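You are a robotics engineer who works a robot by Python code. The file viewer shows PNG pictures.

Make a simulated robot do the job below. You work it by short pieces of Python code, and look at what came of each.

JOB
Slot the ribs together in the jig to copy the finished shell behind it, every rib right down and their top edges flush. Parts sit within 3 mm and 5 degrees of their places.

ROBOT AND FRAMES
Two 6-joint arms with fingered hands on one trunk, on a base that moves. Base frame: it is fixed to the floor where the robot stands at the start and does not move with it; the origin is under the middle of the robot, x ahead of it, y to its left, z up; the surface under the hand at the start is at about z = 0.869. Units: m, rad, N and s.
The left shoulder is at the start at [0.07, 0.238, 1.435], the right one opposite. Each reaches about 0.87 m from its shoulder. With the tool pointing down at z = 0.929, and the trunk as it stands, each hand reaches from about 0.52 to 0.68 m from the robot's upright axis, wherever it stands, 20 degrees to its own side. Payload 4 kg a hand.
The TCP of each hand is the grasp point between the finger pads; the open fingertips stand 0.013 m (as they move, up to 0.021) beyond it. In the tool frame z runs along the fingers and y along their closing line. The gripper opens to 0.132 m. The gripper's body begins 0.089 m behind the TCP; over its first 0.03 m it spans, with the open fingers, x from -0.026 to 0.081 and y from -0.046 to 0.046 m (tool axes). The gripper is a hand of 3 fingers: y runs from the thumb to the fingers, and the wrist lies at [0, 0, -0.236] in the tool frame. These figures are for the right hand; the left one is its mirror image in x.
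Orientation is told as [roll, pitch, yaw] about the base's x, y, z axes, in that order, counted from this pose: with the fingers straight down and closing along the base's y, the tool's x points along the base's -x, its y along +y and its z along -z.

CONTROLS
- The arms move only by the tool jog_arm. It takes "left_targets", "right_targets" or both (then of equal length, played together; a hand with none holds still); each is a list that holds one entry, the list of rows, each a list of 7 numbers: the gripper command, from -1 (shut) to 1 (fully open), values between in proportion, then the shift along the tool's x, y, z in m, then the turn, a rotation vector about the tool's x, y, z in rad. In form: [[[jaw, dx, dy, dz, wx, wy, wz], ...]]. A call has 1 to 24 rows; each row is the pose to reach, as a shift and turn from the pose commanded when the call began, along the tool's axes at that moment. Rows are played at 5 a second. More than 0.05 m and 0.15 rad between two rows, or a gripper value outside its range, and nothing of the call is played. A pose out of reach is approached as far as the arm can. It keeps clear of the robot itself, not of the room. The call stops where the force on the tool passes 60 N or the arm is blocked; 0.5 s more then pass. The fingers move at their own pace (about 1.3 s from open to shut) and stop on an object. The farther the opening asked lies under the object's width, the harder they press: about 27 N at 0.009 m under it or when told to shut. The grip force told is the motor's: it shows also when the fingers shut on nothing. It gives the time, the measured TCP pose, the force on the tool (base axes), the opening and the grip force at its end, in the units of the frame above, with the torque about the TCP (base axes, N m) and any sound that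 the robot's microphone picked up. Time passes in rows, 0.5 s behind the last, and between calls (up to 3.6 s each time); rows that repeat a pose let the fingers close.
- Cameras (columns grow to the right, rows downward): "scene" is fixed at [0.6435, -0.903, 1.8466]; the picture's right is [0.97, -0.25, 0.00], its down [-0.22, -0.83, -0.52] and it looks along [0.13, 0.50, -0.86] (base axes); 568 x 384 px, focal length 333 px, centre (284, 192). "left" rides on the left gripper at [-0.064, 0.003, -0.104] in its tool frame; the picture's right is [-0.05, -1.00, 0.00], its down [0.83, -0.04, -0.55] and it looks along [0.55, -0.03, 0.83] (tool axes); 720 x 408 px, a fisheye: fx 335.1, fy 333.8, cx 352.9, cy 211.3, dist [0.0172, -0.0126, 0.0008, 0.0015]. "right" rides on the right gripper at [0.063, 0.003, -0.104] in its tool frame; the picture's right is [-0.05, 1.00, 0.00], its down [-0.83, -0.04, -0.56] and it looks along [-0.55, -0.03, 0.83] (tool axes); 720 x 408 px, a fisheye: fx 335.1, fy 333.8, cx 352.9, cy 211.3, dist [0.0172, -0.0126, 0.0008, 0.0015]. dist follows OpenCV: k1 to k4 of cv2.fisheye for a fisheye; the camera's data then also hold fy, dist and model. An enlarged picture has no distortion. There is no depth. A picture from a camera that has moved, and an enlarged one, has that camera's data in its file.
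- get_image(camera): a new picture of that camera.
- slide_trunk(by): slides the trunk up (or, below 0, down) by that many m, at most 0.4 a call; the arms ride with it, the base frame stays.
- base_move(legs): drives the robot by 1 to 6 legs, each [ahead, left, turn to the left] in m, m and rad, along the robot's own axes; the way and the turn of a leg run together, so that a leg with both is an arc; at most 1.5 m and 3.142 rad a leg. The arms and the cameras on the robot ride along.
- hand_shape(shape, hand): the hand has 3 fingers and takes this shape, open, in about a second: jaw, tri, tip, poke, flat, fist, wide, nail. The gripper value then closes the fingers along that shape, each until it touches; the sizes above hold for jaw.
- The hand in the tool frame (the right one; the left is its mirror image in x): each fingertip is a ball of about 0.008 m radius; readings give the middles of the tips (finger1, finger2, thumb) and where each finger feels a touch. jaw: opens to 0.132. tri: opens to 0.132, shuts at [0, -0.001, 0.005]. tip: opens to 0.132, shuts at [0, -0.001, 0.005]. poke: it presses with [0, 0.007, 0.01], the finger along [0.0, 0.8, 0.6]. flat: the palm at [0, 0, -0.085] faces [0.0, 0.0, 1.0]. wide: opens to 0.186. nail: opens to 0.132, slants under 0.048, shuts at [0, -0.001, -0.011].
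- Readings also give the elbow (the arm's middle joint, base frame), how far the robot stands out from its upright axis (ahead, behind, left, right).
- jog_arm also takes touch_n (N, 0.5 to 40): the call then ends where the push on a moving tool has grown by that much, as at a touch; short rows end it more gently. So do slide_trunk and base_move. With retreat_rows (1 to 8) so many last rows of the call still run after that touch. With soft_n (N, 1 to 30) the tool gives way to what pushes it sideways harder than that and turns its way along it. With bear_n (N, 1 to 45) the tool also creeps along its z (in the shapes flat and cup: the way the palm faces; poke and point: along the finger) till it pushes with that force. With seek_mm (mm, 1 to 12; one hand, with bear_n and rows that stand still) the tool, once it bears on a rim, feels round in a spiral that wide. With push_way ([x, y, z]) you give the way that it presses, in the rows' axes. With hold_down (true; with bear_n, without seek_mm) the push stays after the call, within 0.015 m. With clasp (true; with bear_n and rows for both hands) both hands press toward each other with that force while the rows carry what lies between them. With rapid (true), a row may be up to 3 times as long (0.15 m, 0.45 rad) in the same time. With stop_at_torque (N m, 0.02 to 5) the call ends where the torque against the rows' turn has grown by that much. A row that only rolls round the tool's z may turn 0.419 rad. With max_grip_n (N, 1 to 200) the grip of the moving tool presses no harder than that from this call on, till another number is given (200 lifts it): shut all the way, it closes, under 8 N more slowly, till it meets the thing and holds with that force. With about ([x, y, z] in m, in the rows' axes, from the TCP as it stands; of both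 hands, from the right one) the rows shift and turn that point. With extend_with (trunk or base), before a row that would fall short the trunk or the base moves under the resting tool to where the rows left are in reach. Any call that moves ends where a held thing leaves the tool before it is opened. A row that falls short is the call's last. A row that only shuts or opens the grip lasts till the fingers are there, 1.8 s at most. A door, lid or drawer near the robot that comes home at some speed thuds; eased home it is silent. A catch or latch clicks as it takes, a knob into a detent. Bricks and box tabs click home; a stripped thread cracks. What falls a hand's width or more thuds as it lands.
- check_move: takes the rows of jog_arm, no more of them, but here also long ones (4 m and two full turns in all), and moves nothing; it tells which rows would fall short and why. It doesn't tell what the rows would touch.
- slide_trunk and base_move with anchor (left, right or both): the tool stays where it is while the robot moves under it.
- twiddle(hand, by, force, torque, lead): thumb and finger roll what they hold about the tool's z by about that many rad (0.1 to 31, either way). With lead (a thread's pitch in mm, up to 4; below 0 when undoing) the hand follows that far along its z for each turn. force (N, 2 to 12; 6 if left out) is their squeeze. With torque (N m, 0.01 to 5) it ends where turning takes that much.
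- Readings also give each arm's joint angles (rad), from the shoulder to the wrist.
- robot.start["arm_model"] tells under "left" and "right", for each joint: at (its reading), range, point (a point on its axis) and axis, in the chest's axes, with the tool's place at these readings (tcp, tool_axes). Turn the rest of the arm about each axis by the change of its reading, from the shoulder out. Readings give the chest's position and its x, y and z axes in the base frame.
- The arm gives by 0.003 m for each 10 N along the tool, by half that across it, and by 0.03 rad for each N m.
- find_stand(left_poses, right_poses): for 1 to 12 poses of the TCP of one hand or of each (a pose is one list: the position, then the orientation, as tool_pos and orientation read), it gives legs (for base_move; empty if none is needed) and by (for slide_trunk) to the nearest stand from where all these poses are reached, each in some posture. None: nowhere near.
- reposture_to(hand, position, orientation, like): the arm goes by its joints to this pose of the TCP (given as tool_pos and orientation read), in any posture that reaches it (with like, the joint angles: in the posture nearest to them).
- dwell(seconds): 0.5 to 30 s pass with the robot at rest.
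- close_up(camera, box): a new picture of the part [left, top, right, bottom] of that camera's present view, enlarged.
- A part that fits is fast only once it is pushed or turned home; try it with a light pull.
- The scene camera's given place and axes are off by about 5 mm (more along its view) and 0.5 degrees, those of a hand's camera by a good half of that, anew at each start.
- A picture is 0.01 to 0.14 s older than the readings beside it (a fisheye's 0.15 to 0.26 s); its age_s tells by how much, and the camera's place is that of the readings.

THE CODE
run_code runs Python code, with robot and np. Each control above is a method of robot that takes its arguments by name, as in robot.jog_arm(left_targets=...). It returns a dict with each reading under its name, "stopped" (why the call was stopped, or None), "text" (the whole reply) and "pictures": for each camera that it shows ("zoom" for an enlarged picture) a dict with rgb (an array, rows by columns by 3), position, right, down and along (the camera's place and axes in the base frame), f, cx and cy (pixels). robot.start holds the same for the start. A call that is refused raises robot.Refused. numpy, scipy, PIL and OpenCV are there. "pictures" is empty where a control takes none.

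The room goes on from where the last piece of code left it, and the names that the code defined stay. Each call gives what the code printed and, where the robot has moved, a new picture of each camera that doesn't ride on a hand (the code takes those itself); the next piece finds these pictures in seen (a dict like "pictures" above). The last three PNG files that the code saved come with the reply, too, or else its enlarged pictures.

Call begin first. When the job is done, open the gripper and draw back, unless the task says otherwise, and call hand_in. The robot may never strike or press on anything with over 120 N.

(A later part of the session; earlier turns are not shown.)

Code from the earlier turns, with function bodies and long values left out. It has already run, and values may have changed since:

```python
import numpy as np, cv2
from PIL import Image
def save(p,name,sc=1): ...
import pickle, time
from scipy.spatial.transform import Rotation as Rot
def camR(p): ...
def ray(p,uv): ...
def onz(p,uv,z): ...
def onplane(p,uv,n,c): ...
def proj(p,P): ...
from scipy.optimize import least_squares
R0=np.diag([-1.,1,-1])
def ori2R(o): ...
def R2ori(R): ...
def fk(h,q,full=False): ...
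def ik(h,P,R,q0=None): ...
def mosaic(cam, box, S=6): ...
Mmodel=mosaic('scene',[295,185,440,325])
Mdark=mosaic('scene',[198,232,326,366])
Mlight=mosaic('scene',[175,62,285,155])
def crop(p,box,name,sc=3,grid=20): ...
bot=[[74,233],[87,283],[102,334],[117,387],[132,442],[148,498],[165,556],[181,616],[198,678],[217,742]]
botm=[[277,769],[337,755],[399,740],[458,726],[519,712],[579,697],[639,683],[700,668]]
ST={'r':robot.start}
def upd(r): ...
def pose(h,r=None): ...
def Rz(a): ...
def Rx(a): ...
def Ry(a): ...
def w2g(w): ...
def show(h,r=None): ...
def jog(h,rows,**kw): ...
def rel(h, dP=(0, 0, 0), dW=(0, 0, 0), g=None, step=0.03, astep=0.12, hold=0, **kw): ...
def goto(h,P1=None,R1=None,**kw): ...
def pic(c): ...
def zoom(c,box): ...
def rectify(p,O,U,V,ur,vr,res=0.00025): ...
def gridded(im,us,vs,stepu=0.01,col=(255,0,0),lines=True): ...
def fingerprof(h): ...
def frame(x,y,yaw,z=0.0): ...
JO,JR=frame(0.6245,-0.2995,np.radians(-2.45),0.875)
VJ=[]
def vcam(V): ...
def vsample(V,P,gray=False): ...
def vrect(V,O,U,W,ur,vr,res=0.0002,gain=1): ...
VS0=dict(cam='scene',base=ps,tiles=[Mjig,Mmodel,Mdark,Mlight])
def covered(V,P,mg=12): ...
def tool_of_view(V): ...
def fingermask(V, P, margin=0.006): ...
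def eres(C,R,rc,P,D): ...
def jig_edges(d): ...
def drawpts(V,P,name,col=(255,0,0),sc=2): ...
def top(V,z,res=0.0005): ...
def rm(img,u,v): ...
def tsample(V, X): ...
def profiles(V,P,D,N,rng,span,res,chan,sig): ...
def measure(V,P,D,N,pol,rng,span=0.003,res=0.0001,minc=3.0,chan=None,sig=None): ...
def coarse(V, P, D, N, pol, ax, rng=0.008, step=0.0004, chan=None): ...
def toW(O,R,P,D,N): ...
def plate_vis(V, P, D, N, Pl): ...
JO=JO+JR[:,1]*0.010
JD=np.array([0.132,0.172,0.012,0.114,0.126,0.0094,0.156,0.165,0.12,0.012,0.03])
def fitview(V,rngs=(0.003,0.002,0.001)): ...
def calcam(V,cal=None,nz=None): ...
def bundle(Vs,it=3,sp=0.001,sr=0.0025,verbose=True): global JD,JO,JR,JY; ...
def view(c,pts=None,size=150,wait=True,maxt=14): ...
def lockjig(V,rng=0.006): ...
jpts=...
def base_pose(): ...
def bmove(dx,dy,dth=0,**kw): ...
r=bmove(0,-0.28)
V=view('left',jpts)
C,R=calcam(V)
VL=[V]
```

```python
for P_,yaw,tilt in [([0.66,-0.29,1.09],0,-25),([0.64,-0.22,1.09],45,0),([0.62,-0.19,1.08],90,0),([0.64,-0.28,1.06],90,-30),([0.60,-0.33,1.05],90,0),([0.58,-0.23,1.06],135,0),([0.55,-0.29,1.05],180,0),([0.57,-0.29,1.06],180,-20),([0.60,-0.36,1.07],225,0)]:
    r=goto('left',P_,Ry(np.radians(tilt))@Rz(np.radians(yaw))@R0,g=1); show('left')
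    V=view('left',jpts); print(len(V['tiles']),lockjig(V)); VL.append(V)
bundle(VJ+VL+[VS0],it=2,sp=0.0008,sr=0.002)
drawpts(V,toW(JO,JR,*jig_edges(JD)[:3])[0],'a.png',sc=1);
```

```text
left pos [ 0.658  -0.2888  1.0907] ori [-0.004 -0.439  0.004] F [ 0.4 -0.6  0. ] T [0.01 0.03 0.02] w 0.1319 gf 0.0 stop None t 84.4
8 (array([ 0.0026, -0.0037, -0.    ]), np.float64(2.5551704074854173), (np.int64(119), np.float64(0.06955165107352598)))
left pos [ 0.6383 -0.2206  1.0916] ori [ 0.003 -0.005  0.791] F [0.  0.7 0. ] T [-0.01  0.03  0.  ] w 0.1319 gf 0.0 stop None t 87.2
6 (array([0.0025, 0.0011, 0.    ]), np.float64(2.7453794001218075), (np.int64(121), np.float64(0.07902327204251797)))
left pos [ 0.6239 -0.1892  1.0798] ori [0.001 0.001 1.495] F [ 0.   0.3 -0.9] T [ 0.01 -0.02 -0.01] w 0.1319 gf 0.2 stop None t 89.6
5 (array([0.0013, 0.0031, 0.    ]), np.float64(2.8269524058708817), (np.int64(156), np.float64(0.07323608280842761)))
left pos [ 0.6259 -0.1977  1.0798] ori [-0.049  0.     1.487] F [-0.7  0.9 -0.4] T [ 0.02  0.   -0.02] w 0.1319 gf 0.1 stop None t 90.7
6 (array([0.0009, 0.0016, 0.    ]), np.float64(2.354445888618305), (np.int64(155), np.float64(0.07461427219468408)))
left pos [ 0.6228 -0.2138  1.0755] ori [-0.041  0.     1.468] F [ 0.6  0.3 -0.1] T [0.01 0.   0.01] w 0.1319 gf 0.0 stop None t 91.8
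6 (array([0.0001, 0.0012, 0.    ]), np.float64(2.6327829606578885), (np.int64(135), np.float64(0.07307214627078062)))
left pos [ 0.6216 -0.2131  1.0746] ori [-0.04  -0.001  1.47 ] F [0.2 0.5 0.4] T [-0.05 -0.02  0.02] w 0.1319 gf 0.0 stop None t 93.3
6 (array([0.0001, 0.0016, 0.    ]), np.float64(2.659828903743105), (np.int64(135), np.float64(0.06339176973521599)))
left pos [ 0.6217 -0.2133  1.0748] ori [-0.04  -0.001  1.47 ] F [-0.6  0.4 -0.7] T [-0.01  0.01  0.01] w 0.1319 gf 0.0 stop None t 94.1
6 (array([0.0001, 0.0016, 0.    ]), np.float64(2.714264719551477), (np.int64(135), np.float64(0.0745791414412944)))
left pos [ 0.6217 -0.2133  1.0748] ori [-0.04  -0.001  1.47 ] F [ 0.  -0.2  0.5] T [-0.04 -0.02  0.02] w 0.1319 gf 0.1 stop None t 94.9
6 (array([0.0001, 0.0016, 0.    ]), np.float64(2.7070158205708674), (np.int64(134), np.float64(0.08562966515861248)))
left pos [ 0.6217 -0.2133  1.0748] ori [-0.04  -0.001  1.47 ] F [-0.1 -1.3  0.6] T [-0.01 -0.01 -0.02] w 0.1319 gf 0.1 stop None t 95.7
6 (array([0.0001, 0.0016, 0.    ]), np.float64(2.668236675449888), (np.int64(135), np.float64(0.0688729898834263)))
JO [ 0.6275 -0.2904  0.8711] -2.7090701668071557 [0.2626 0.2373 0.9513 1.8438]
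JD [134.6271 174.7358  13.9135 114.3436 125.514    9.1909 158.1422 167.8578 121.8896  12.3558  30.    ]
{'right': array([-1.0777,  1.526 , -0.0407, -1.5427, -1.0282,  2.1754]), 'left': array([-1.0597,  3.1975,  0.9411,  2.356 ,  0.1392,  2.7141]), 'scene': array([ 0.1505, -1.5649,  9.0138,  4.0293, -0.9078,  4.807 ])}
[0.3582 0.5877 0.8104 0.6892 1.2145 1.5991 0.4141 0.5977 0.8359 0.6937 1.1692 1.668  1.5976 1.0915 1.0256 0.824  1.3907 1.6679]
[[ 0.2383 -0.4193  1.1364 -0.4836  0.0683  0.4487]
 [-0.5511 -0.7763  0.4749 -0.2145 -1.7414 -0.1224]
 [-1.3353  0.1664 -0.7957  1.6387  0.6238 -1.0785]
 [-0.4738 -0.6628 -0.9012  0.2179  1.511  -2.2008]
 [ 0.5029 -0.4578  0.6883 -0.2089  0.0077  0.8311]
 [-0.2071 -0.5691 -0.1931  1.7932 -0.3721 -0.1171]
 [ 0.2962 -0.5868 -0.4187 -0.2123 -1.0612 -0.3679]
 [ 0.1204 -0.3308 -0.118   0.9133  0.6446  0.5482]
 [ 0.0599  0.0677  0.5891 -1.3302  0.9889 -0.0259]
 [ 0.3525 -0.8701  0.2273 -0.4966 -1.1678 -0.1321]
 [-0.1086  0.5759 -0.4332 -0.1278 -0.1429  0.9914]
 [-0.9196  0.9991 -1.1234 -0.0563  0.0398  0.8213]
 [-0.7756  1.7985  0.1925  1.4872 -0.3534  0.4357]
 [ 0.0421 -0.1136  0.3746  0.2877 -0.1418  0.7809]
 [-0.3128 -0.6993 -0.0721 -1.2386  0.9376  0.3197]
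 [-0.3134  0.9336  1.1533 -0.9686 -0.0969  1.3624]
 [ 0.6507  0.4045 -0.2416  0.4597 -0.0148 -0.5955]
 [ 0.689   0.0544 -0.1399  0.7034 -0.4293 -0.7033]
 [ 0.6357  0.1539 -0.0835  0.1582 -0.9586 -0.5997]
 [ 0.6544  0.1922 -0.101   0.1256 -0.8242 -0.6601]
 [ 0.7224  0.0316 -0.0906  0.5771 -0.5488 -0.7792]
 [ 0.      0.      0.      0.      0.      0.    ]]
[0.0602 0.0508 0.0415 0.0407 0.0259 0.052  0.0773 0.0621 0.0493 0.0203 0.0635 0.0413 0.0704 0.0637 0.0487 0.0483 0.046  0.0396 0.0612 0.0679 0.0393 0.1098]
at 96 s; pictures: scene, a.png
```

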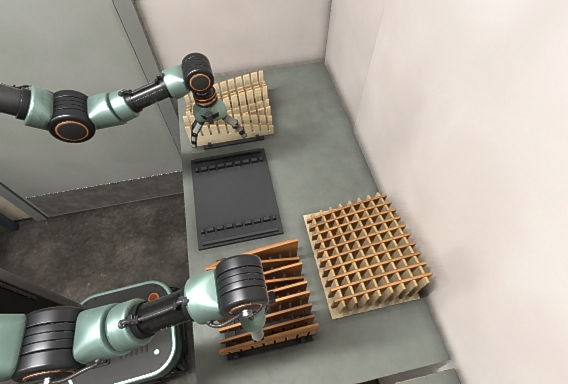

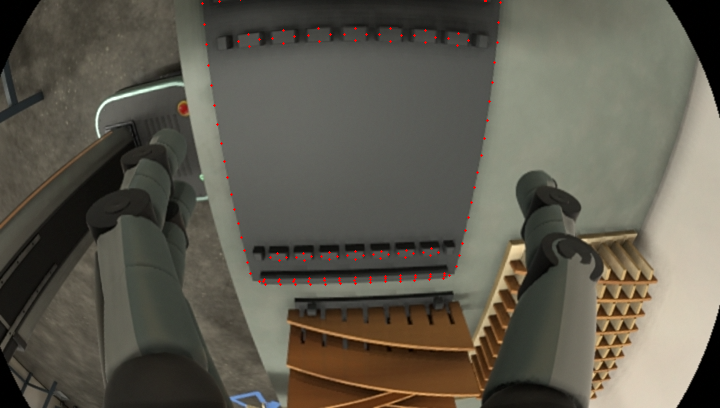

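```python
print(ST['r']['text'][:200]); VL=VL[:6]
r=goto('left',[0.64,-0.25,1.10],Rz(np.radians(0))@R0,g=1); show('left')
for P_,yaw,tilt in [([0.64,-0.34,1.09],-45,0),([0.62,-0.38,1.08],-90,0),([0.64,-0.36,1.07],-90,-30),([0.58,-0.33,1.06],-135,0),([0.55,-0.29,1.05],-180,0),([0.57,-0.29,1.06],-180,-20),([0.58,-0.23,1.07],-225,0)]:
    r=goto('left',P_,Ry(np.radians(tilt))@Rz(np.radians(yaw))@R0,g=1); show('left')
    if r['stopped']: break
    V=view('left',jpts); print(len(V['tiles']),lockjig(V)); VL.append(V)
bundle(VJ+VL+[VS0],it=2,sp=0.0008,sr=0.002)
drawpts(V,toW(JO,JR,*jig_edges(JD)[:3])[0],'a.png',sc=1);
print('blue things',onz(VL[0]['base'],[[662,272],[690,235],[705,275]],0))
```

```text
clock: 96.2
left_tool_pos: [0.6217, -0.2133, 1.0748]
left_orientation: [-0.04, -0.001, 1.47]
left_contact_force: [0.5, 0.2, -0.2]
left_mean force: [0.05, -0.04, -0.17]
left_ft_torque: [-0.01, -0.02, 0
left pos [ 0.6414 -0.2493  1.1001] ori [-0.001 -0.001  0.005] F [ 0.4  0.1 -0.2] T [ 0.04  0.03 -0.01] w 0.1319 gf 0.1 stop None t 99.3
left pos [ 0.639  -0.3413  1.0897] ori [ 0.001  0.002 -0.788] F [ 0.5 -0.7 -0.5] T [-0.01  0.01  0.02] w 0.1319 gf 0.0 stop None t 101.3
5 (array([ 0.0012, -0.0009, -0.    ]), np.float64(2.5021680402710498), (np.int64(111), np.float64(0.08214106569248009)))
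left pos [ 0.619  -0.3784  1.0791] ori [ 0.001 -0.001 -1.576] F [-0.1  0.1 -0.2] T [-0.05  0.    0.  ] w 0.1319 gf 0.1 stop None t 104.3
6 (array([-0.0002, -0.0032, -0.    ]), np.float64(3.046186230937653), (np.int64(144), np.float64(0.06455043620161305)))
left pos [ 0.6244 -0.3757  1.0778] ori [ 0.103 -0.004 -1.575] F [-0.8 -0.1 -0.8] T [-0.01  0.02 -0.02] w 0.1319 gf 0.2 stop None t 105.7
6 (array([-0.0002, -0.0032, -0.    ]), np.float64(2.839379798716809), (np.int64(139), np.float64(0.06364694981833563)))
left pos [ 0.5814 -0.3303  1.0582] ori [-0.002  0.    -2.356] F [-0.1  0.5  0. ] T [ 0.    0.01 -0.01] w 0.1319 gf 0.1 stop None t 108.6
6 (array([-0.0013, -0.0019,  0.    ]), np.float64(2.5788129495082996), (np.int64(125), np.float64(0.07268487952678815)))
left pos [ 0.5485 -0.2903  1.0505] ori [-0.001  0.007  3.14 ] F [-0.5  0.5 -1.1] T [-0.01  0.02  0.  ] w 0.1319 gf 0.0 stop None t 110.9
6 (array([-0.0029, -0.0019,  0.    ]), np.float64(3.293039302683721), (np.int64(119), np.float64(0.10432652058718628)))
left pos [ 0.5712 -0.2903  1.0589] ori [ 0.004  0.343 -3.141] F [-0.1  0.8  0.2] T [0.   0.   0.01] w 0.1319 gf 0.1 stop None t 112.5
5 (array([-0.0033, -0.0014,  0.    ]), np.float64(2.880563640967806), (np.int64(117), np.float64(0.05565344740558754)))
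left pos [ 0.5809 -0.2283  1.0717] ori [-0.001  0.006  2.36 ] F [-0.5  0.7  0.4] T [ 0.02 -0.01  0.  ] w 0.1319 gf 0.1 stop None t 115.0
6 (array([-0.0016,  0.0009,  0.    ]), np.float64(2.752838847233602), (np.int64(125), np.float64(0.04716584061835449)))
JO [ 0.6273 -0.2911  0.8705] -2.7022807996775766 [0.1943 0.1766 0.8756 1.7413]
JD [134.7064 174.7119  14.1029 114.2793 125.5259   9.2006 158.1339 167.8441 121.9158  12.5321  30.    ]
{'right': array([-1.2   ,  1.5031,  0.4008, -1.4484, -0.9433,  2.0567]), 'left': array([-1.3279,  4.1784,  2.202 ,  2.3033,  0.7272,  2.5412]), 'scene': array([ 0.0672, -1.5761,  8.5859,  3.3688, -0.8134,  4.5973])}
[0.3497 0.5537 0.7469 0.6852 1.1699 1.5233 0.3317 0.534  0.7526 0.6104 1.1204 1.5321 1.5495 1.0547 0.9668 0.814  1.3625 1.5831]
[[-0.1414 -0.8465  1.1243 -0.7436  0.3153  0.271 ]
 [-0.9742 -1.2343  0.3884 -0.3321 -1.4987 -0.3478]
 [-1.5565 -0.264  -0.8092  1.6643  0.8938 -1.1061]
 [-0.5587 -1.1058 -0.9214  0.2304  1.5745 -2.2387]
 [ 0.4292 -0.7783  0.6635 -0.607   0.0615  0.8184]
 [-0.2091 -1.0827 -0.2725  1.5452 -0.3575 -0.079 ]
 [ 0.2714 -1.1941 -0.4723 -0.6297 -1.1094 -0.2867]
 [ 0.0193 -1.0786 -0.1624  0.7112  0.8586  0.6584]
 [-0.1132 -0.5365  0.5916 -1.731   1.0993  0.066 ]
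 [ 0.0925 -1.1731  0.1824 -0.8101 -0.853  -0.3123]
 [-0.575   0.1319 -0.5492 -0.2889  0.1762  0.9055]
 [ 0.2599  0.4221 -1.1107 -0.2002 -0.427   0.6386]
 [ 0.1216  1.3223  0.7986  1.1036 -0.5613  0.5355]
 [ 0.8756  0.1959  0.4871  0.7669 -0.343   0.3776]
 [-0.3082  0.1275  0.0408 -0.9295  1.3046 -0.0124]
 [-0.3152  1.7606  1.2662 -0.6378  0.2781  1.0267]
 [ 0.6775  1.2274 -0.1273  0.8072  0.3475 -0.9249]
 [-0.4891 -0.0462 -0.7618 -0.9972 -0.4507  0.8451]
 [ 0.1896  0.874   0.2076  0.3803  0.6878 -1.1682]
 [ 0.0827  1.3556 -0.5536 -0.0837 -0.3     1.4378]
 [ 0.9057  0.3761 -0.9771  0.7665  1.2299 -0.7589]
 [ 0.6962  0.7399 -0.2409  1.8235 -1.2742 -0.029 ]
 [ 0.4676  0.7887  0.6057  0.2028 -0.217  -0.5195]
 [ 0.1206 -0.0734  0.7165 -0.0814  0.5591 -1.1418]
 [ 0.      0.      0.      0.      0.      0.    ]]
[0.0639 0.0485 0.0433 0.0398 0.0311 0.0578 0.0807 0.0481 0.0627 0.023  0.0523 0.0462 0.0583 0.0801 0.0565 0.0551 0.0526 0.0855 0.0577 0.0616 0.0706 0.0822
 0.0455 0.0453 0.1094]
blue things [[-0.5714 -2.6758  0.    ]
 [-0.2149 -2.768   0.    ]
 [-0.6806 -3.608   0.    ]]
at 115 s; pictures: scene, a.png
```

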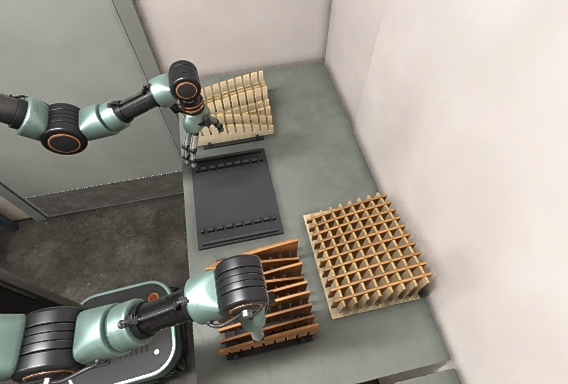

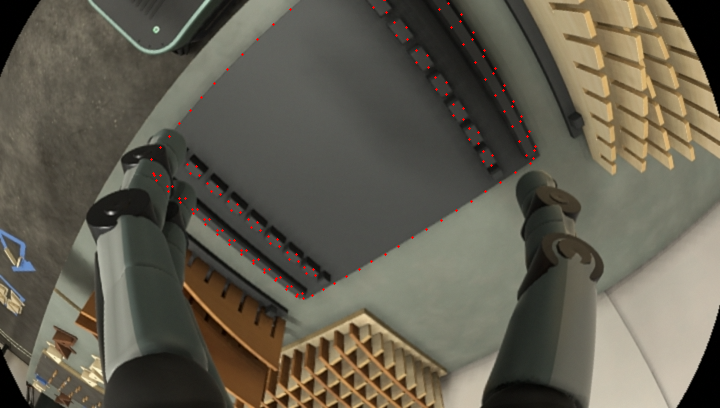

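```python
r=goto('left',[0.62,-0.245,1.11],Rz(np.radians(-182.7))@R0,g=1); show('left')
r=bmove(0,0.25)
lpts=np.array([[x,y,z] for x in np.linspace(0.51,0.84,8) for y in np.linspace(-0.07,0.15,5) for z in (0.88,0.99)])
VR=[]
for P_,yaw,tilt in [([0.56,0.04,1.07],-182.7,0),([0.66,-0.05,1.10],-92.7,0),([0.67,0.04,1.11],-2.7,-25),([0.63,0.10,1.11],60,0)]:
    r=goto('left',P_,Rz(np.radians(yaw))@R0 if abs(tilt)==0 else Ry(np.radians(tilt))@Rz(np.radians(yaw))@R0,g=1); show('left')
    if r['stopped']: break
    V=view('left',lpts,size=170); print(len(V['tiles'])); VR.append(V)
Image.fromarray(np.vstack([np.hstack([VR[i+j]['base']['rgb'] for j in range(2)]) for i in range(0,4,2)])).save('a.png')
```

```text
left pos [ 0.6198 -0.2462  1.1103] ori [-0.003  0.     3.091] F [ 0.6  1.  -0.2] T [ 0.02  0.01 -0.01] w 0.1319 gf 0.1 stop None t 117.4
base [0.0017, -0.233, 0.007] chest [0.0047, -0.2318, 1.4886] stop None
left pos [0.56   0.0366 1.0702] ori [-0.003  0.002  3.091] F [ 0.2 -0.2 -0.8] T [ 0.02 -0.02  0.01] w 0.1319 gf 0.1 stop None t 120.8
8
left pos [ 0.6587 -0.0473  1.0993] ori [ 0.     0.    -1.618] F [-0.7 -0.7  0.4] T [-0.02  0.01  0.03] w 0.1319 gf 0.0 stop None t 125.2
9
left pos [0.6708 0.038  1.11  ] ori [ 0.029 -0.436 -0.051] F [-0.3 -0.1 -0.1] T [ 0.03  0.02 -0.01] w 0.1319 gf 0.0 stop None t 129.5
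7
left pos [0.6293 0.1009 1.11  ] ori [-0.001  0.003  1.051] F [-0.4 -0.6  0.2] T [-0.02 -0.02  0.  ] w 0.1319 gf 0.0 stop None t 132.5
8
at 133 s; pictures: scene, a.png
```

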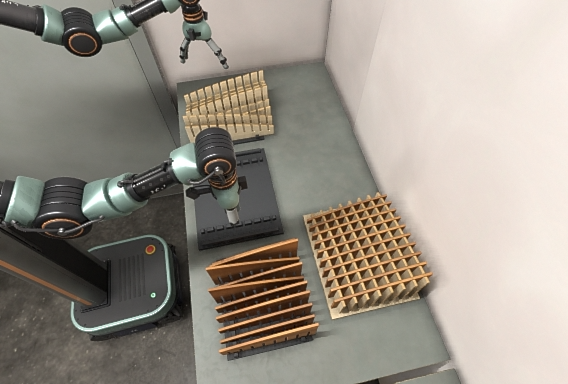

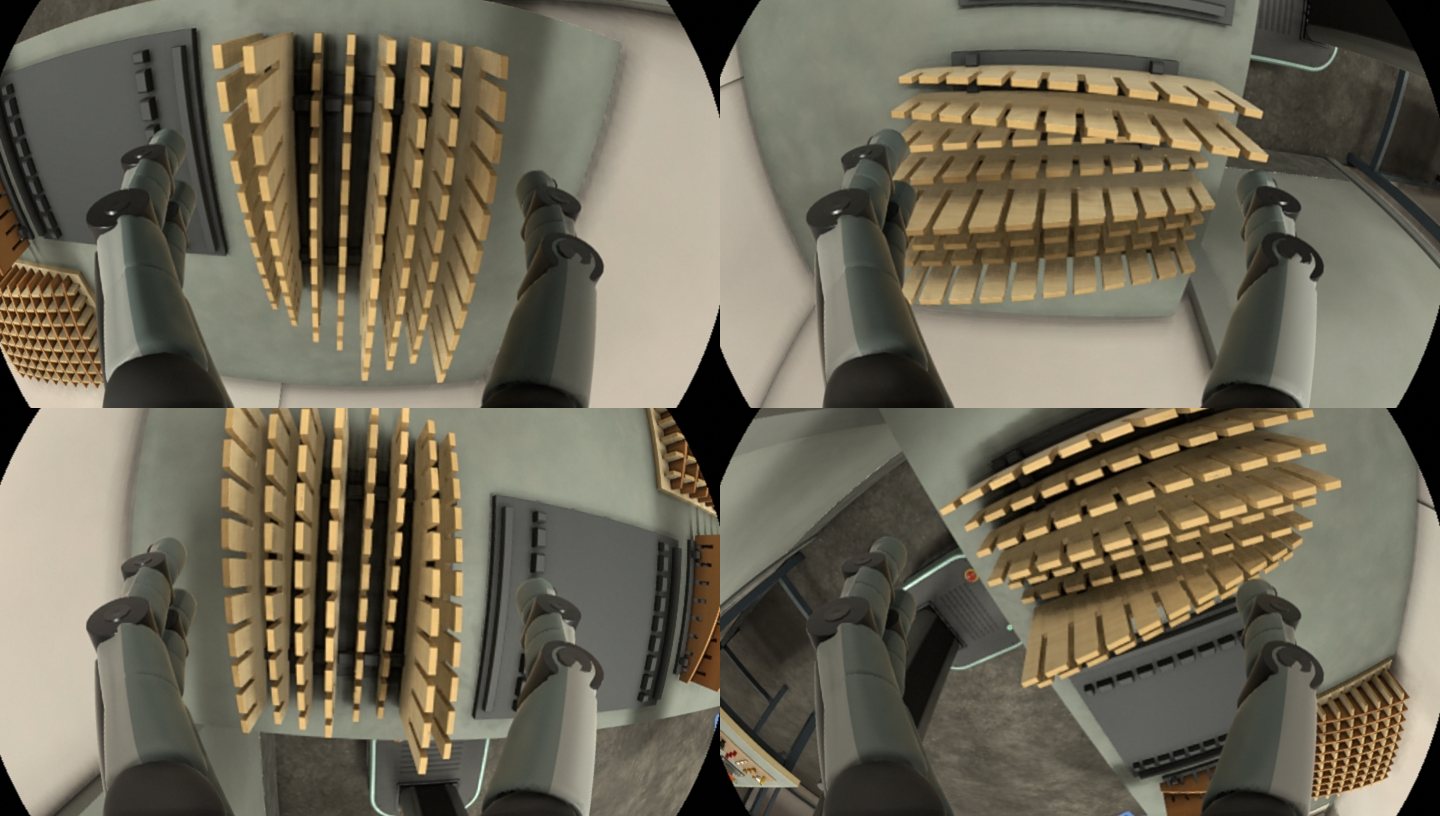

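```python
def recal(p,V):
    p=dict(p); C,R=vcam(V); p.update(position=C,right=R[:,0],down=R[:,1],along=R[:,2]); return p
def toJ(P): return (np.array(P)-JO)@JR
def fromJ(p): return np.array(p)@JR.T+JO
Ml,Mm,Md=recal(Mlight,VS0),recal(Mmodel,VS0),recal(Mdark,VS0)
z0=JO[2]
print('L0 bottom',toJ(onz(Ml,np.array([[160,766],[890,645]])/1.5+.5,z0))*1000)
print('dark bottoms',toJ(onz(Md,np.array([[150,739],[143,673],[136,610],[129,548],[123,488],[116.5,430],[105,318],[702,611]])+.5,z0))*1000)
B=toJ(onz(Mm,np.array(bot)+.5,z0)); print('model dark',B*1000)
print('model light',toJ(onz(Mm,np.array(botm)+.5,z0))*1000)
c=toJ(onz(Ml,np.array([[160,766],[890,645]])/1.5+.5,z0)).mean(0)
a,us,vs=vrect(VS0,fromJ(c),JR[:,0],JR[:,2],(-0.165,0.165),(0.13,-0.02),0.00022); 
b,us,vs=vrect(VR[0],fromJ(c+[0,0.006+7*0.027-0.006,0]),JR[:,0],JR[:,2],(-0.165,0.165),(0.16,-0.02),0.00022)
a,us2,vs2=vrect(VS0,fromJ(c),JR[:,0],JR[:,2],(-0.165,0.165),(0.13,-0.02),0.00022)
Image.fromarray(np.vstack([gridded(a,us2,vs2),gridded(b,us,vs)])).save('a.png')
```

```text
L0 bottom [[-122.7737  235.334    -0.    ]
 [ 184.8654  235.3442    0.    ]]
dark bottoms [[ -94.6091 -484.4503    0.    ]
 [ -94.5518 -457.3816    0.    ]
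 [ -94.6359 -430.7052    0.    ]
 [ -94.7712 -403.6338    0.    ]
 [ -94.5535 -376.7135    0.    ]
 [ -94.6603 -349.8425    0.    ]
 [ -94.3754 -295.7609    0.    ]
 [ 155.1457 -484.9924    0.    ]]
model dark [[ 215.9343 -161.0805    0.    ]
 [ 215.4539 -190.9368   -0.    ]
 [ 215.865  -220.7203    0.    ]
 [ 215.9844 -250.7187   -0.    ]
 [ 215.8245 -280.8738    0.    ]
 [ 216.0211 -310.7407    0.    ]
 [ 216.4243 -340.7881    0.    ]
 [ 216.0791 -370.7569    0.    ]
 [ 215.9505 -400.8058    0.    ]
 [ 216.4862 -430.9843    0.    ]]
model light [[ 240.3331 -448.5249    0.    ]
 [ 269.5571 -448.4266   -0.    ]
 [ 300.0449 -448.0949    0.    ]
 [ 329.2234 -447.8954    0.    ]
 [ 359.5247 -447.8934    0.    ]
 [ 389.7464 -447.3565    0.    ]
 [ 420.0124 -447.2524   -0.    ]
 [ 451.1448 -446.8098    0.    ]]
at 133 s; pictures: a.png
```

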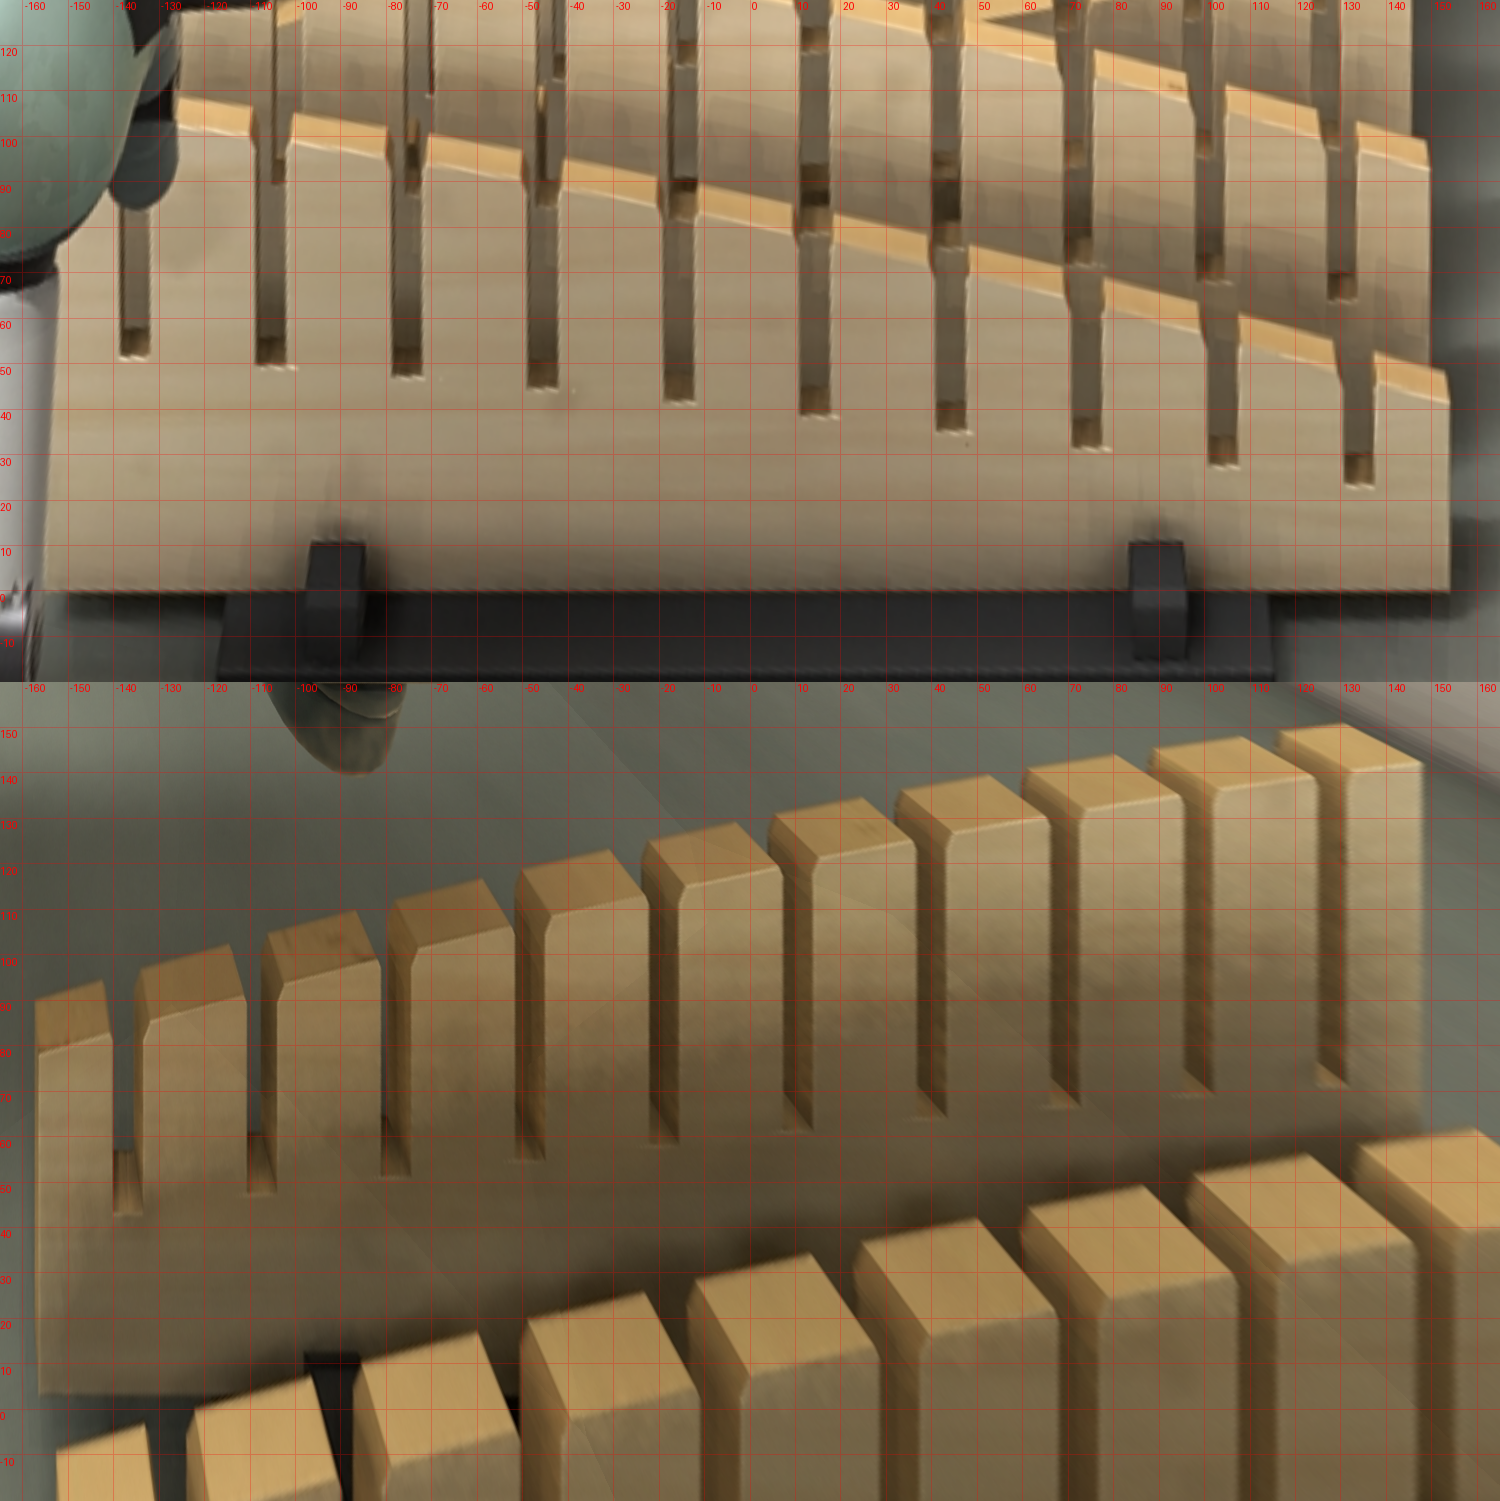

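```python
TH=0.006; SW=0.0066; CH=0.0012
HL={'L':0.155,'D':0.125}; SL={'L':np.arange(-4.5,5)*0.03,'D':np.arange(-3.5,4)*0.03}
def hgt(rb,s): return np.polyval(rb['h'][::-1],np.asarray(s)/HL[rb['k']])
def slope(rb,s): return (hgt(rb,s+1e-4)-hgt(rb,s-1e-4))/2e-4
_EC={}
def rib_template(k):
    # rows: s, side, a, b (z=a*h+b), type (0 along top,1 vertical,2 across,3 bottom), sign of normal along s
    if k in _EC: return _EC[k]
    L=HL[k]; E=[]
    if k=='L':
        S=[c+d for c in np.arange(-4,5)*0.03 for d in (-0.006,0,0.006)]+[-0.150,-0.144,0.144,0.150]
    else: S=list(np.linspace(-0.12,0.12,31))
    for t in (-1,1):
        for s in S: E.append((s,t,1,0,0,0))
        for c in SL[k]:
            for e in (-1,1):
                for a,b in ([(1,-0.008),(0.7,0)] if k=='L' else [(0,0.006),(0.33,0)]): E.append((c+e*SW/2,t,a,b,1,-e))
        for e in (-1,1):
            for a in np.linspace(0.12,0.9,7): E.append((e*L,t,a,0,1,e))
        for s in ([c+d for c in np.arange(-3,4)*0.03 for d in (-0.005,0.005)]+[-0.117,0.117] if k=='D' else np.linspace(-0.148,0.148,21)): E.append((s,t,0,0,3,0))
    for e in (-1,1): E.append((e*L,0,1,0,2,e))
    if k=='L':
        for c in SL[k]:
            for e in (-1,1): E.append((c+e*(SW/2+CH),0,1,0,2,-e))
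    _EC[k]=np.array(E,float); return _EC[k]
def rib_edges(rb):
    E=rib_template(rb['k']); s=E[:,0]; ty=E[:,4]; n=len(E)
    P=np.stack([s,E[:,1]*TH/2,E[:,2]*hgt(rb,s)+E[:,3]],1)
    D=np.zeros((n,3)); N=np.zeros((n,3)); m=slope(rb,s)
    k=ty==0; D[k]=np.stack([np.ones(n),np.zeros(n),m],1)[k]; N[k,1]=E[k,1]
    k=ty==1; D[k,2]=1; N[k,0]=E[k,5]
    k=ty==2; D[k,1]=1; N[k,0]=E[k,5]
    k=ty==3; D[k,0]=1; N[k,2]=-1
    D/=np.linalg.norm(D,axis=1)[:,None]
    return P@rb['R'].T+rb['O'],D@rb['R'].T,N@rb['R'].T
def occluded(C,P,ribs,mg=0.0015):
    out=np.zeros(len(P),bool)
    for o in ribs:
        c=(C-o['O'])@o['R']; q=(P-o['O'])@o['R']; d=q-c; L=HL[o['k']]
        dd=np.where(np.abs(d[:,1])<1e-9,1e-9,d[:,1]); ln=np.linalg.norm(d,axis=1)
        for t in (-TH/2-0.0007,0,TH/2+0.0007):
            f=(t-c[1])/dd; X=c+d*f[:,None]
            out|=(f>0)&((1-f)*ln>0.001)&(np.abs(X[:,0])<L+mg)&(X[:,2]>-mg)&(X[:,2]<hgt(o,np.clip(X[:,0],-L,L))+mg)
    return out
def rib_vis(V,rb,others):
    E=rib_template(rb['k']); P,D,N=rib_edges(rb); C,R=vcam(V); c=(C-rb['O'])@rb['R']; q=(P-rb['O'])@rb['R']
    w=c-q; w/=np.linalg.norm(w,axis=1)[:,None]; ty=E[:,4]; m=slope(rb,E[:,0])
    topv=(w[:,2]-m*w[:,0])/np.hypot(1,m)>0.12; face=w[:,1]*E[:,1]>0.10
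    endv=(np.abs(E[:,0])>=HL[rb['k']]-1e-6)&(w[:,0]*np.sign(E[:,0])>0.12)
    vis=np.where(ty==0,topv|face,np.where(ty==2,topv,np.where(ty==1,face|endv,face)))
    vis&=np.abs((((C-P)/np.linalg.norm(C-P,axis=1)[:,None])*D).sum(1))<0.96
    return vis&~occluded(C,P,others)&~fingermask(V,P)
def ribmeas(V,rb,others,rng,types=None,extra=None):
    P,D,N=rib_edges(rb); vis=rib_vis(V,rb,others); E=rib_template(rb['k'])
    if types is not None: vis&=np.isin(E[:,4],types)
    if extra is not None: vis&=extra(V,P)
    idx=np.where(vis)[0]
    if len(idx)==0: return idx,np.zeros((0,3)),np.zeros(0)
    ok,rc,off,b=measure(V,P[idx],D[idx],N[idx],0,rng,chan=(0.7,0.3,0),minc=5)
    return idx[ok],rc[ok],off[ok]
def ribmod(rb,x):
    # x: shift (3) and turn (3) in rib axes about mid-height, profile (4)
    o=dict(rb); c=np.array([0,0,rb['h'][0]/2]); Q=Rot.from_rotvec(x[3:6]).as_matrix()
    o['R']=rb['R']@Q; o['O']=rb['O']+rb['R']@(x[:3]+c-Q@c); o['h']=rb['h']+x[6:10]; return o
def rob(e): return np.sign(e)*np.sqrt(np.log1p(e**2))
def drawribs(V,ribs,name=None,sc=2,allribs=None):
    P=np.vstack([rib_edges(rb)[0][rib_vis(V,rb,[o for o in (allribs or ribs) if o is not rb])] for rb in ribs]); return drawpts(V,P,name,sc=sc)
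def mkrib(k,u,v,ang,h,z=0): return dict(k=k,O=fromJ([u,v,z]),R=JR@Rz(np.radians(ang)),h=np.array(h,float))
Hs=[0.0795,0.104,0.056,0.069,0.111,0.097,0.089,0.116]
LR=[mkrib('L',0.0295,0.2384+0.027*i,180 if i<2 else 0,[Hs[i],0.0315,-0.0065,0]) for i in range(8)]
Image.fromarray(np.vstack([drawribs(VR[0],LR),drawribs(VR[1],LR)])).save('a.png')
```

```text
at 133 s; pictures: a.png
```

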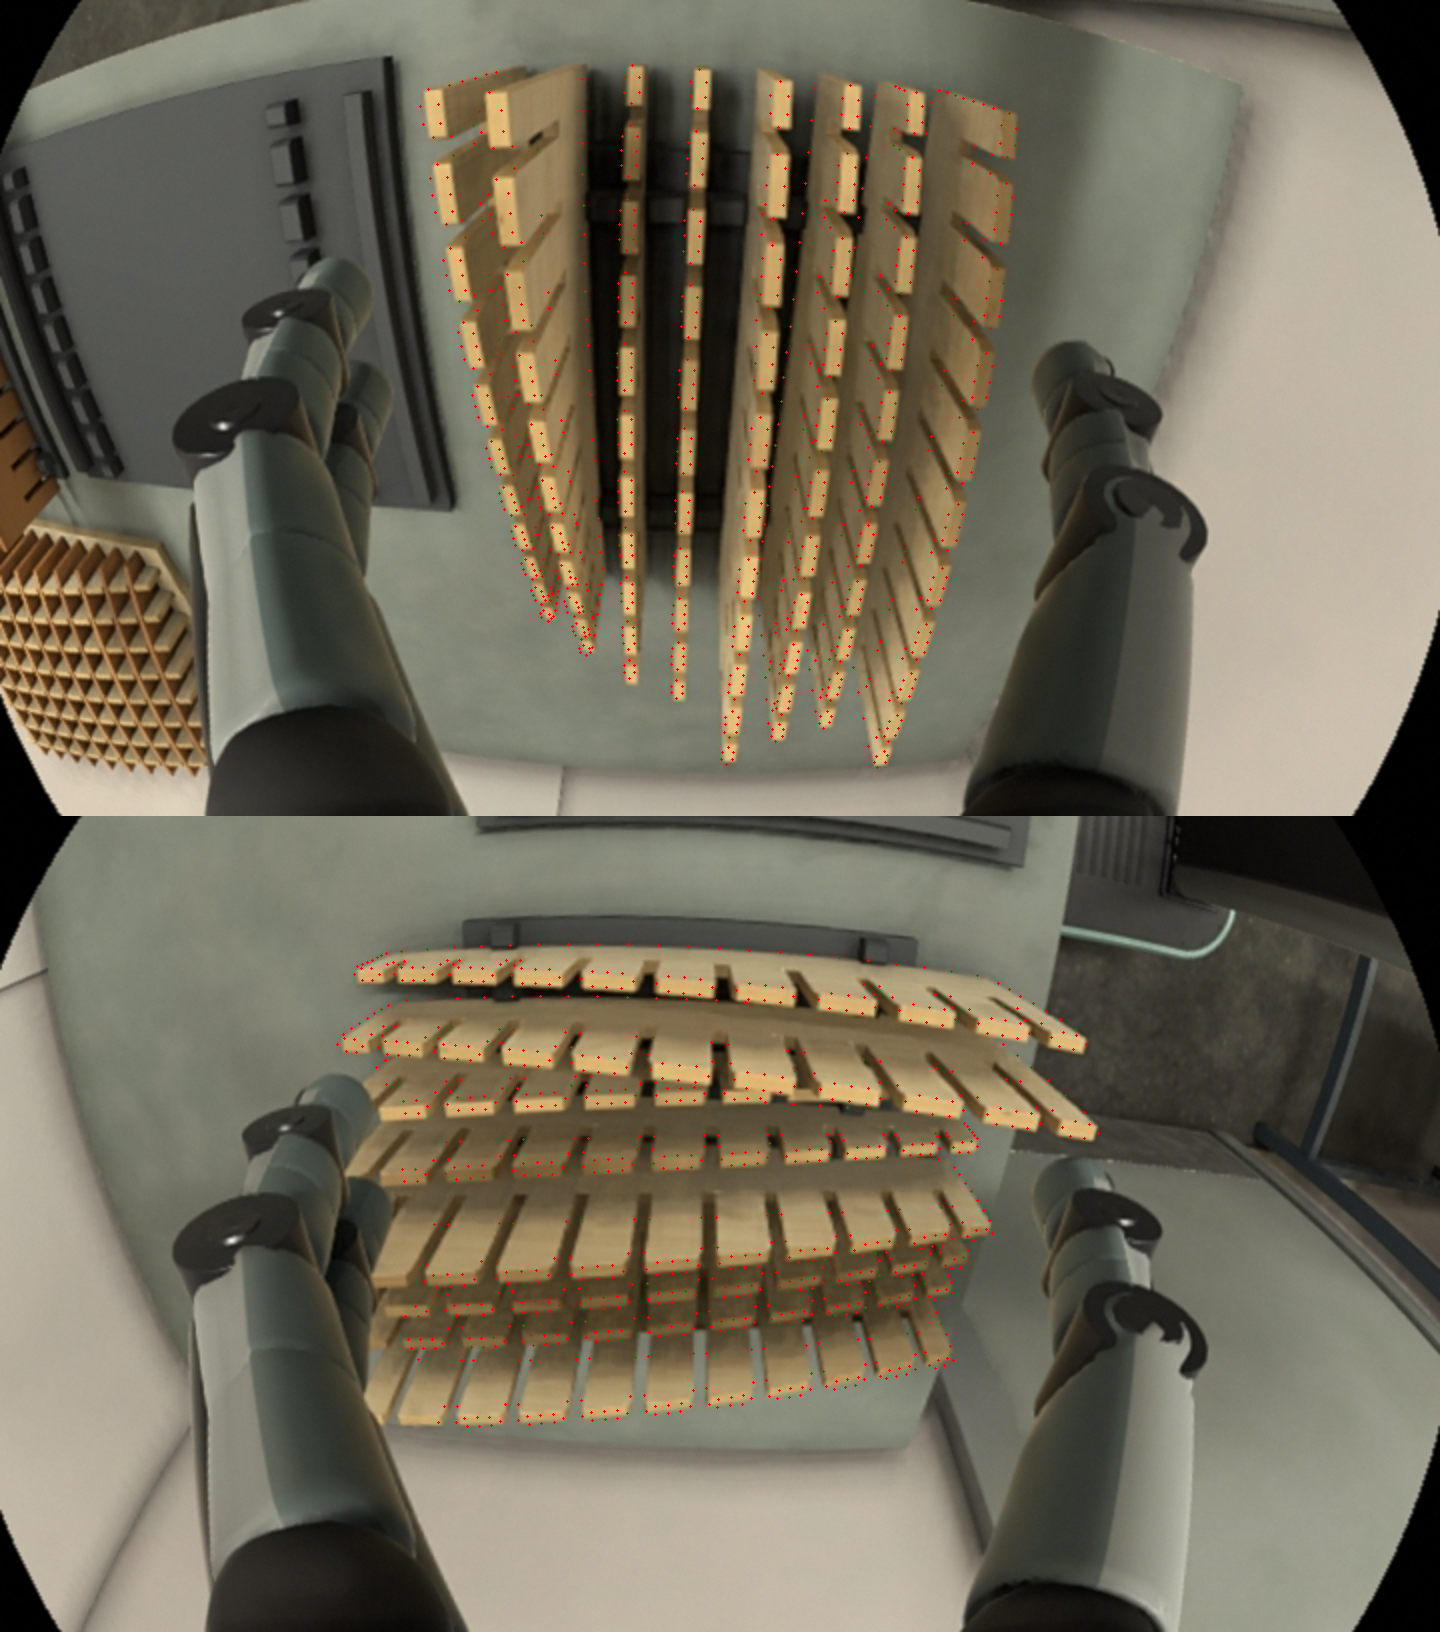

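```python
def jigmeas(V,ribs,rng):
    Pl,Dl,Nl,pol=jig_edges(JD); P,D,N=toW(JO,JR,Pl,Dl,Nl); C,R=vcam(V)
    idx=np.where(~fingermask(V,P)&plate_vis(V,P,D,N,Pl)&~occluded(C,P,ribs,0.003))[0]
    if len(idx)==0: return P[idx],D[idx],np.zeros((0,3)),np.zeros(0)
    ok,rc,off,b=measure(V,P[idx],D[idx],N[idx],pol[idx],rng)
    return P[idx[ok]],D[idx[ok]],rc[ok],off[ok]
def fit(Vs,ribs,free,pri,rngs=(0.003,0.002,0.0012,0.0008),jig=True,fixed=(),occ=(),vp=(0.001,0.002),fitTH=False,verbose=True,extra=None):
    # free: ribs to fit (changed in place); fixed: ribs used to lock the views; pri: 10 prior sigmas (0: not fitted)
    global TH
    pri=np.array(pri,float); pri=np.broadcast_to(pri,(len(free),10)); act=pri>0; na=act.sum()
    start=[dict(rb) for rb in free]; hv=[V for V in Vs]; nV=len(hv)
    for V in hv: V.setdefault('nz',np.zeros(6))
    x=np.r_[np.zeros(na),np.concatenate([V['nz'] for V in hv]),TH]
    sv=np.concatenate([np.r_[[vp[0]]*3,[vp[1]]*3] if V['cam']!='scene' else np.full(6,1e-5) for V in hv]); TH0=TH
    def unpack(x):
        X=np.zeros(pri.shape); X[act]=x[:na]; return [ribmod(rb,xx) for rb,xx in zip(start,X)],x[na:-1].reshape(nV,6),X
    for rng in rngs:
        M=[]
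        for V in hv:
            V['C'],V['R']=calcam(V,None,V['nz'])
            ms=[ribmeas(V,rb,[o for o in list(ribs)+list(occ) if o is not rb],rng,extra=extra) for rb in free]
            Pf,Df,rf,of=[np.zeros((0,3))],[np.zeros((0,3))],[np.zeros((0,3))],[np.zeros(0)]
            if V['cam']!='scene':
                if jig:
                    a=jigmeas(V,list(ribs)+list(occ),rng); Pf.append(a[0]);Df.append(a[1]);rf.append(a[2]);of.append(a[3])
                for rb in fixed:
                    idx,rc,off=ribmeas(V,rb,[o for o in list(ribs)+list(occ) if o is not rb],rng,extra=extra); P,D,N=rib_edges(rb); Pf.append(P[idx]);Df.append(D[idx]);rf.append(rc);of.append(off)
            M.append((ms,np.vstack(Pf),np.vstack(Df),np.vstack(rf),np.concatenate(of)))
        sg=max(0.0003,rng/5)
        def f(x):
            global TH
            TH=x[-1]; rs,nz,X=unpack(x); ED=[rib_edges(rb) for rb in rs]; out=[]
            for V,z,(ms,Pf,Df,rf,of) in zip(hv,nz,M):
                C,R=calcam(V,None,z); w=0.5 if V['cam']=='scene' else 1
                P=np.vstack([e[0][m[0]] for e,m in zip(ED,ms)]+[Pf]); D=np.vstack([e[1][m[0]] for e,m in zip(ED,ms)]+[Df]); rc=np.vstack([m[1] for m in ms]+[rf])
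                out.append(w*rob(eres(C,R,rc,P,D)/sg))
            out+=[x[:na]/pri[act],x[na:-1]/sv,[(x[-1]-TH0)/(0.001 if fitTH else 1e-7)]]
            return np.concatenate(out)
        s=least_squares(f,x,x_scale=np.r_[np.full(len(x)-1,1e-3),1e-3 if fitTH else 1e-6],max_nfev=12,ftol=1e-4); x=s.x; TH=x[-1] if fitTH else TH0; rs,nz,X=unpack(x)
        for rb,o in zip(free,rs): rb.update(o)
        for V,z in zip(hv,nz): V['nz']=z; V['C'],V['R']=calcam(V,None,z)
    sd=np.zeros(pri.shape); sd[act]=np.sqrt(np.diag(np.linalg.inv(s.jac.T@s.jac)))[:na]
    if verbose:
        for V,(ms,Pf,Df,rf,of) in zip(hv,M):
            o=np.concatenate([m[2] for m in ms]+[np.zeros(0)])
            print(V['cam'],'nz',np.round(V['nz']*1000,1),'n',[len(m[0]) for m in ms],'med',np.round(np.median(np.abs(o))*1000,2) if len(o) else None,'lock',len(of),np.round(np.median(np.abs(of))*1000,2) if len(of) else None)
    return X,sd
def desc(rb):
    R=JR.T@rb['R']; yaw=np.degrees(np.arctan2(R[1,0],R[0,0])); lean=np.degrees(np.arcsin(R[2,1])); pit=np.degrees(np.arcsin(R[2,0]))
    return 'uvz %s yaw %.2f lean %.2f pitch %.2f h %s ends %s'%(np.round(toJ(rb['O'])*1000,1),yaw,lean,pit,np.round(rb['h']*1000,1),np.round(hgt(rb,np.array([-1,1])*HL[rb['k']])*1000,1))
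t0=time.time()
X,sd=fit(VR,LR,LR,[.002,.002,0,.01,0,.005,.003,.001,.001,.001],fitTH=True)
print(time.time()-t0,TH)
for rb in LR: print(desc(rb))
print(sd*1000)
Image.fromarray(np.vstack([drawribs(VR[0],LR),drawribs(VR[1],LR)])).save('a.png')
```

```text
left nz [-0.  -0.1  0.9  4.2 -2.1 -0.5] n [134, 150, 76, 84, 90, 145, 137, 137] med 0.08 lock 39 0.17
left nz [ 0.9 -0.2  1.9  5.2  0.4 -0.9] n [142, 150, 59, 118, 113, 91, 95, 110] med 0.11 lock 34 0.11
left nz [-0.5  1.   0.8  4.3 -3.5  0.3] n [131, 141, 100, 83, 79, 137, 139, 133] med 0.06 lock 37 0.12
left nz [-0.5  1.5  2.2  2.5 -2.1  0.6] n [68, 121, 131, 85, 133, 141, 138, 84] med 0.08 lock 56 0.18
7.901284456253052 0.005984195604558179
uvz [ 29.7 240.9   0. ] yaw -180.00 lean -0.33 pitch -0.00 h [79.8 32.3 -7.1 -0.1] ends [ 40.5 104.9]
uvz [ 29.9 268.1   0. ] yaw 179.98 lean -0.42 pitch 0.00 h [103.3  32.4  -7.2  -0.1] ends [ 63.8 128.5]
uvz [ 30.3 295.    0. ] yaw 0.03 lean 0.42 pitch 0.00 h [60.5 32.6 -7.2 -0.1] ends [20.9 85.9]
uvz [ 30.3 321.7   0. ] yaw -0.01 lean 0.12 pitch -0.00 h [70.8 32.6 -7.2 -0.1] ends [31.  96.2]
uvz [ 30.2 349.    0. ] yaw 0.02 lean 0.29 pitch 0.00 h [110.   32.7  -7.4   0. ] ends [ 70.  135.3]
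uvz [ 30.3 375.9   0. ] yaw 0.02 lean 0.25 pitch 0.00 h [96.9 32.6 -7.2  0.1] ends [ 57.  122.3]
uvz [ 30.3 402.9   0. ] yaw 0.03 lean 0.26 pitch 0.00 h [89.2 32.4 -7.2  0.2] ends [ 49.3 114.6]
uvz [ 30.1 430.    0. ] yaw 0.04 lean 0.28 pitch 0.00 h [115.7  33.   -7.3  -0.4] ends [ 75.7 141. ]
[[0.1019 0.0821 0.     1.1173 0.     0.5143 0.1394 0.2115 0.1343 0.261 ]
 [0.1107 0.0794 0.     0.7626 0.     0.4923 0.1497 0.2092 0.142  0.2652]
 [0.1128 0.1057 0.     2.5979 0.     0.6932 0.1523 0.2487 0.1896 0.3269]
 [0.1231 0.1365 0.     3.4712 0.     0.9037 0.1555 0.227  0.1755 0.3091]
 [0.1367 0.1161 0.     1.786  0.     0.6412 0.1639 0.2148 0.1692 0.2978]
 [0.146  0.0843 0.     0.8049 0.     0.4879 0.1678 0.2081 0.1623 0.2877]
 [0.1544 0.085  0.     0.8485 0.     0.4908 0.1761 0.2192 0.1646 0.2965]
 [0.1674 0.0989 0.     1.31   0.     0.569  0.1831 0.1954 0.1506 0.2656]]
at 133 s; pictures: a.png
```

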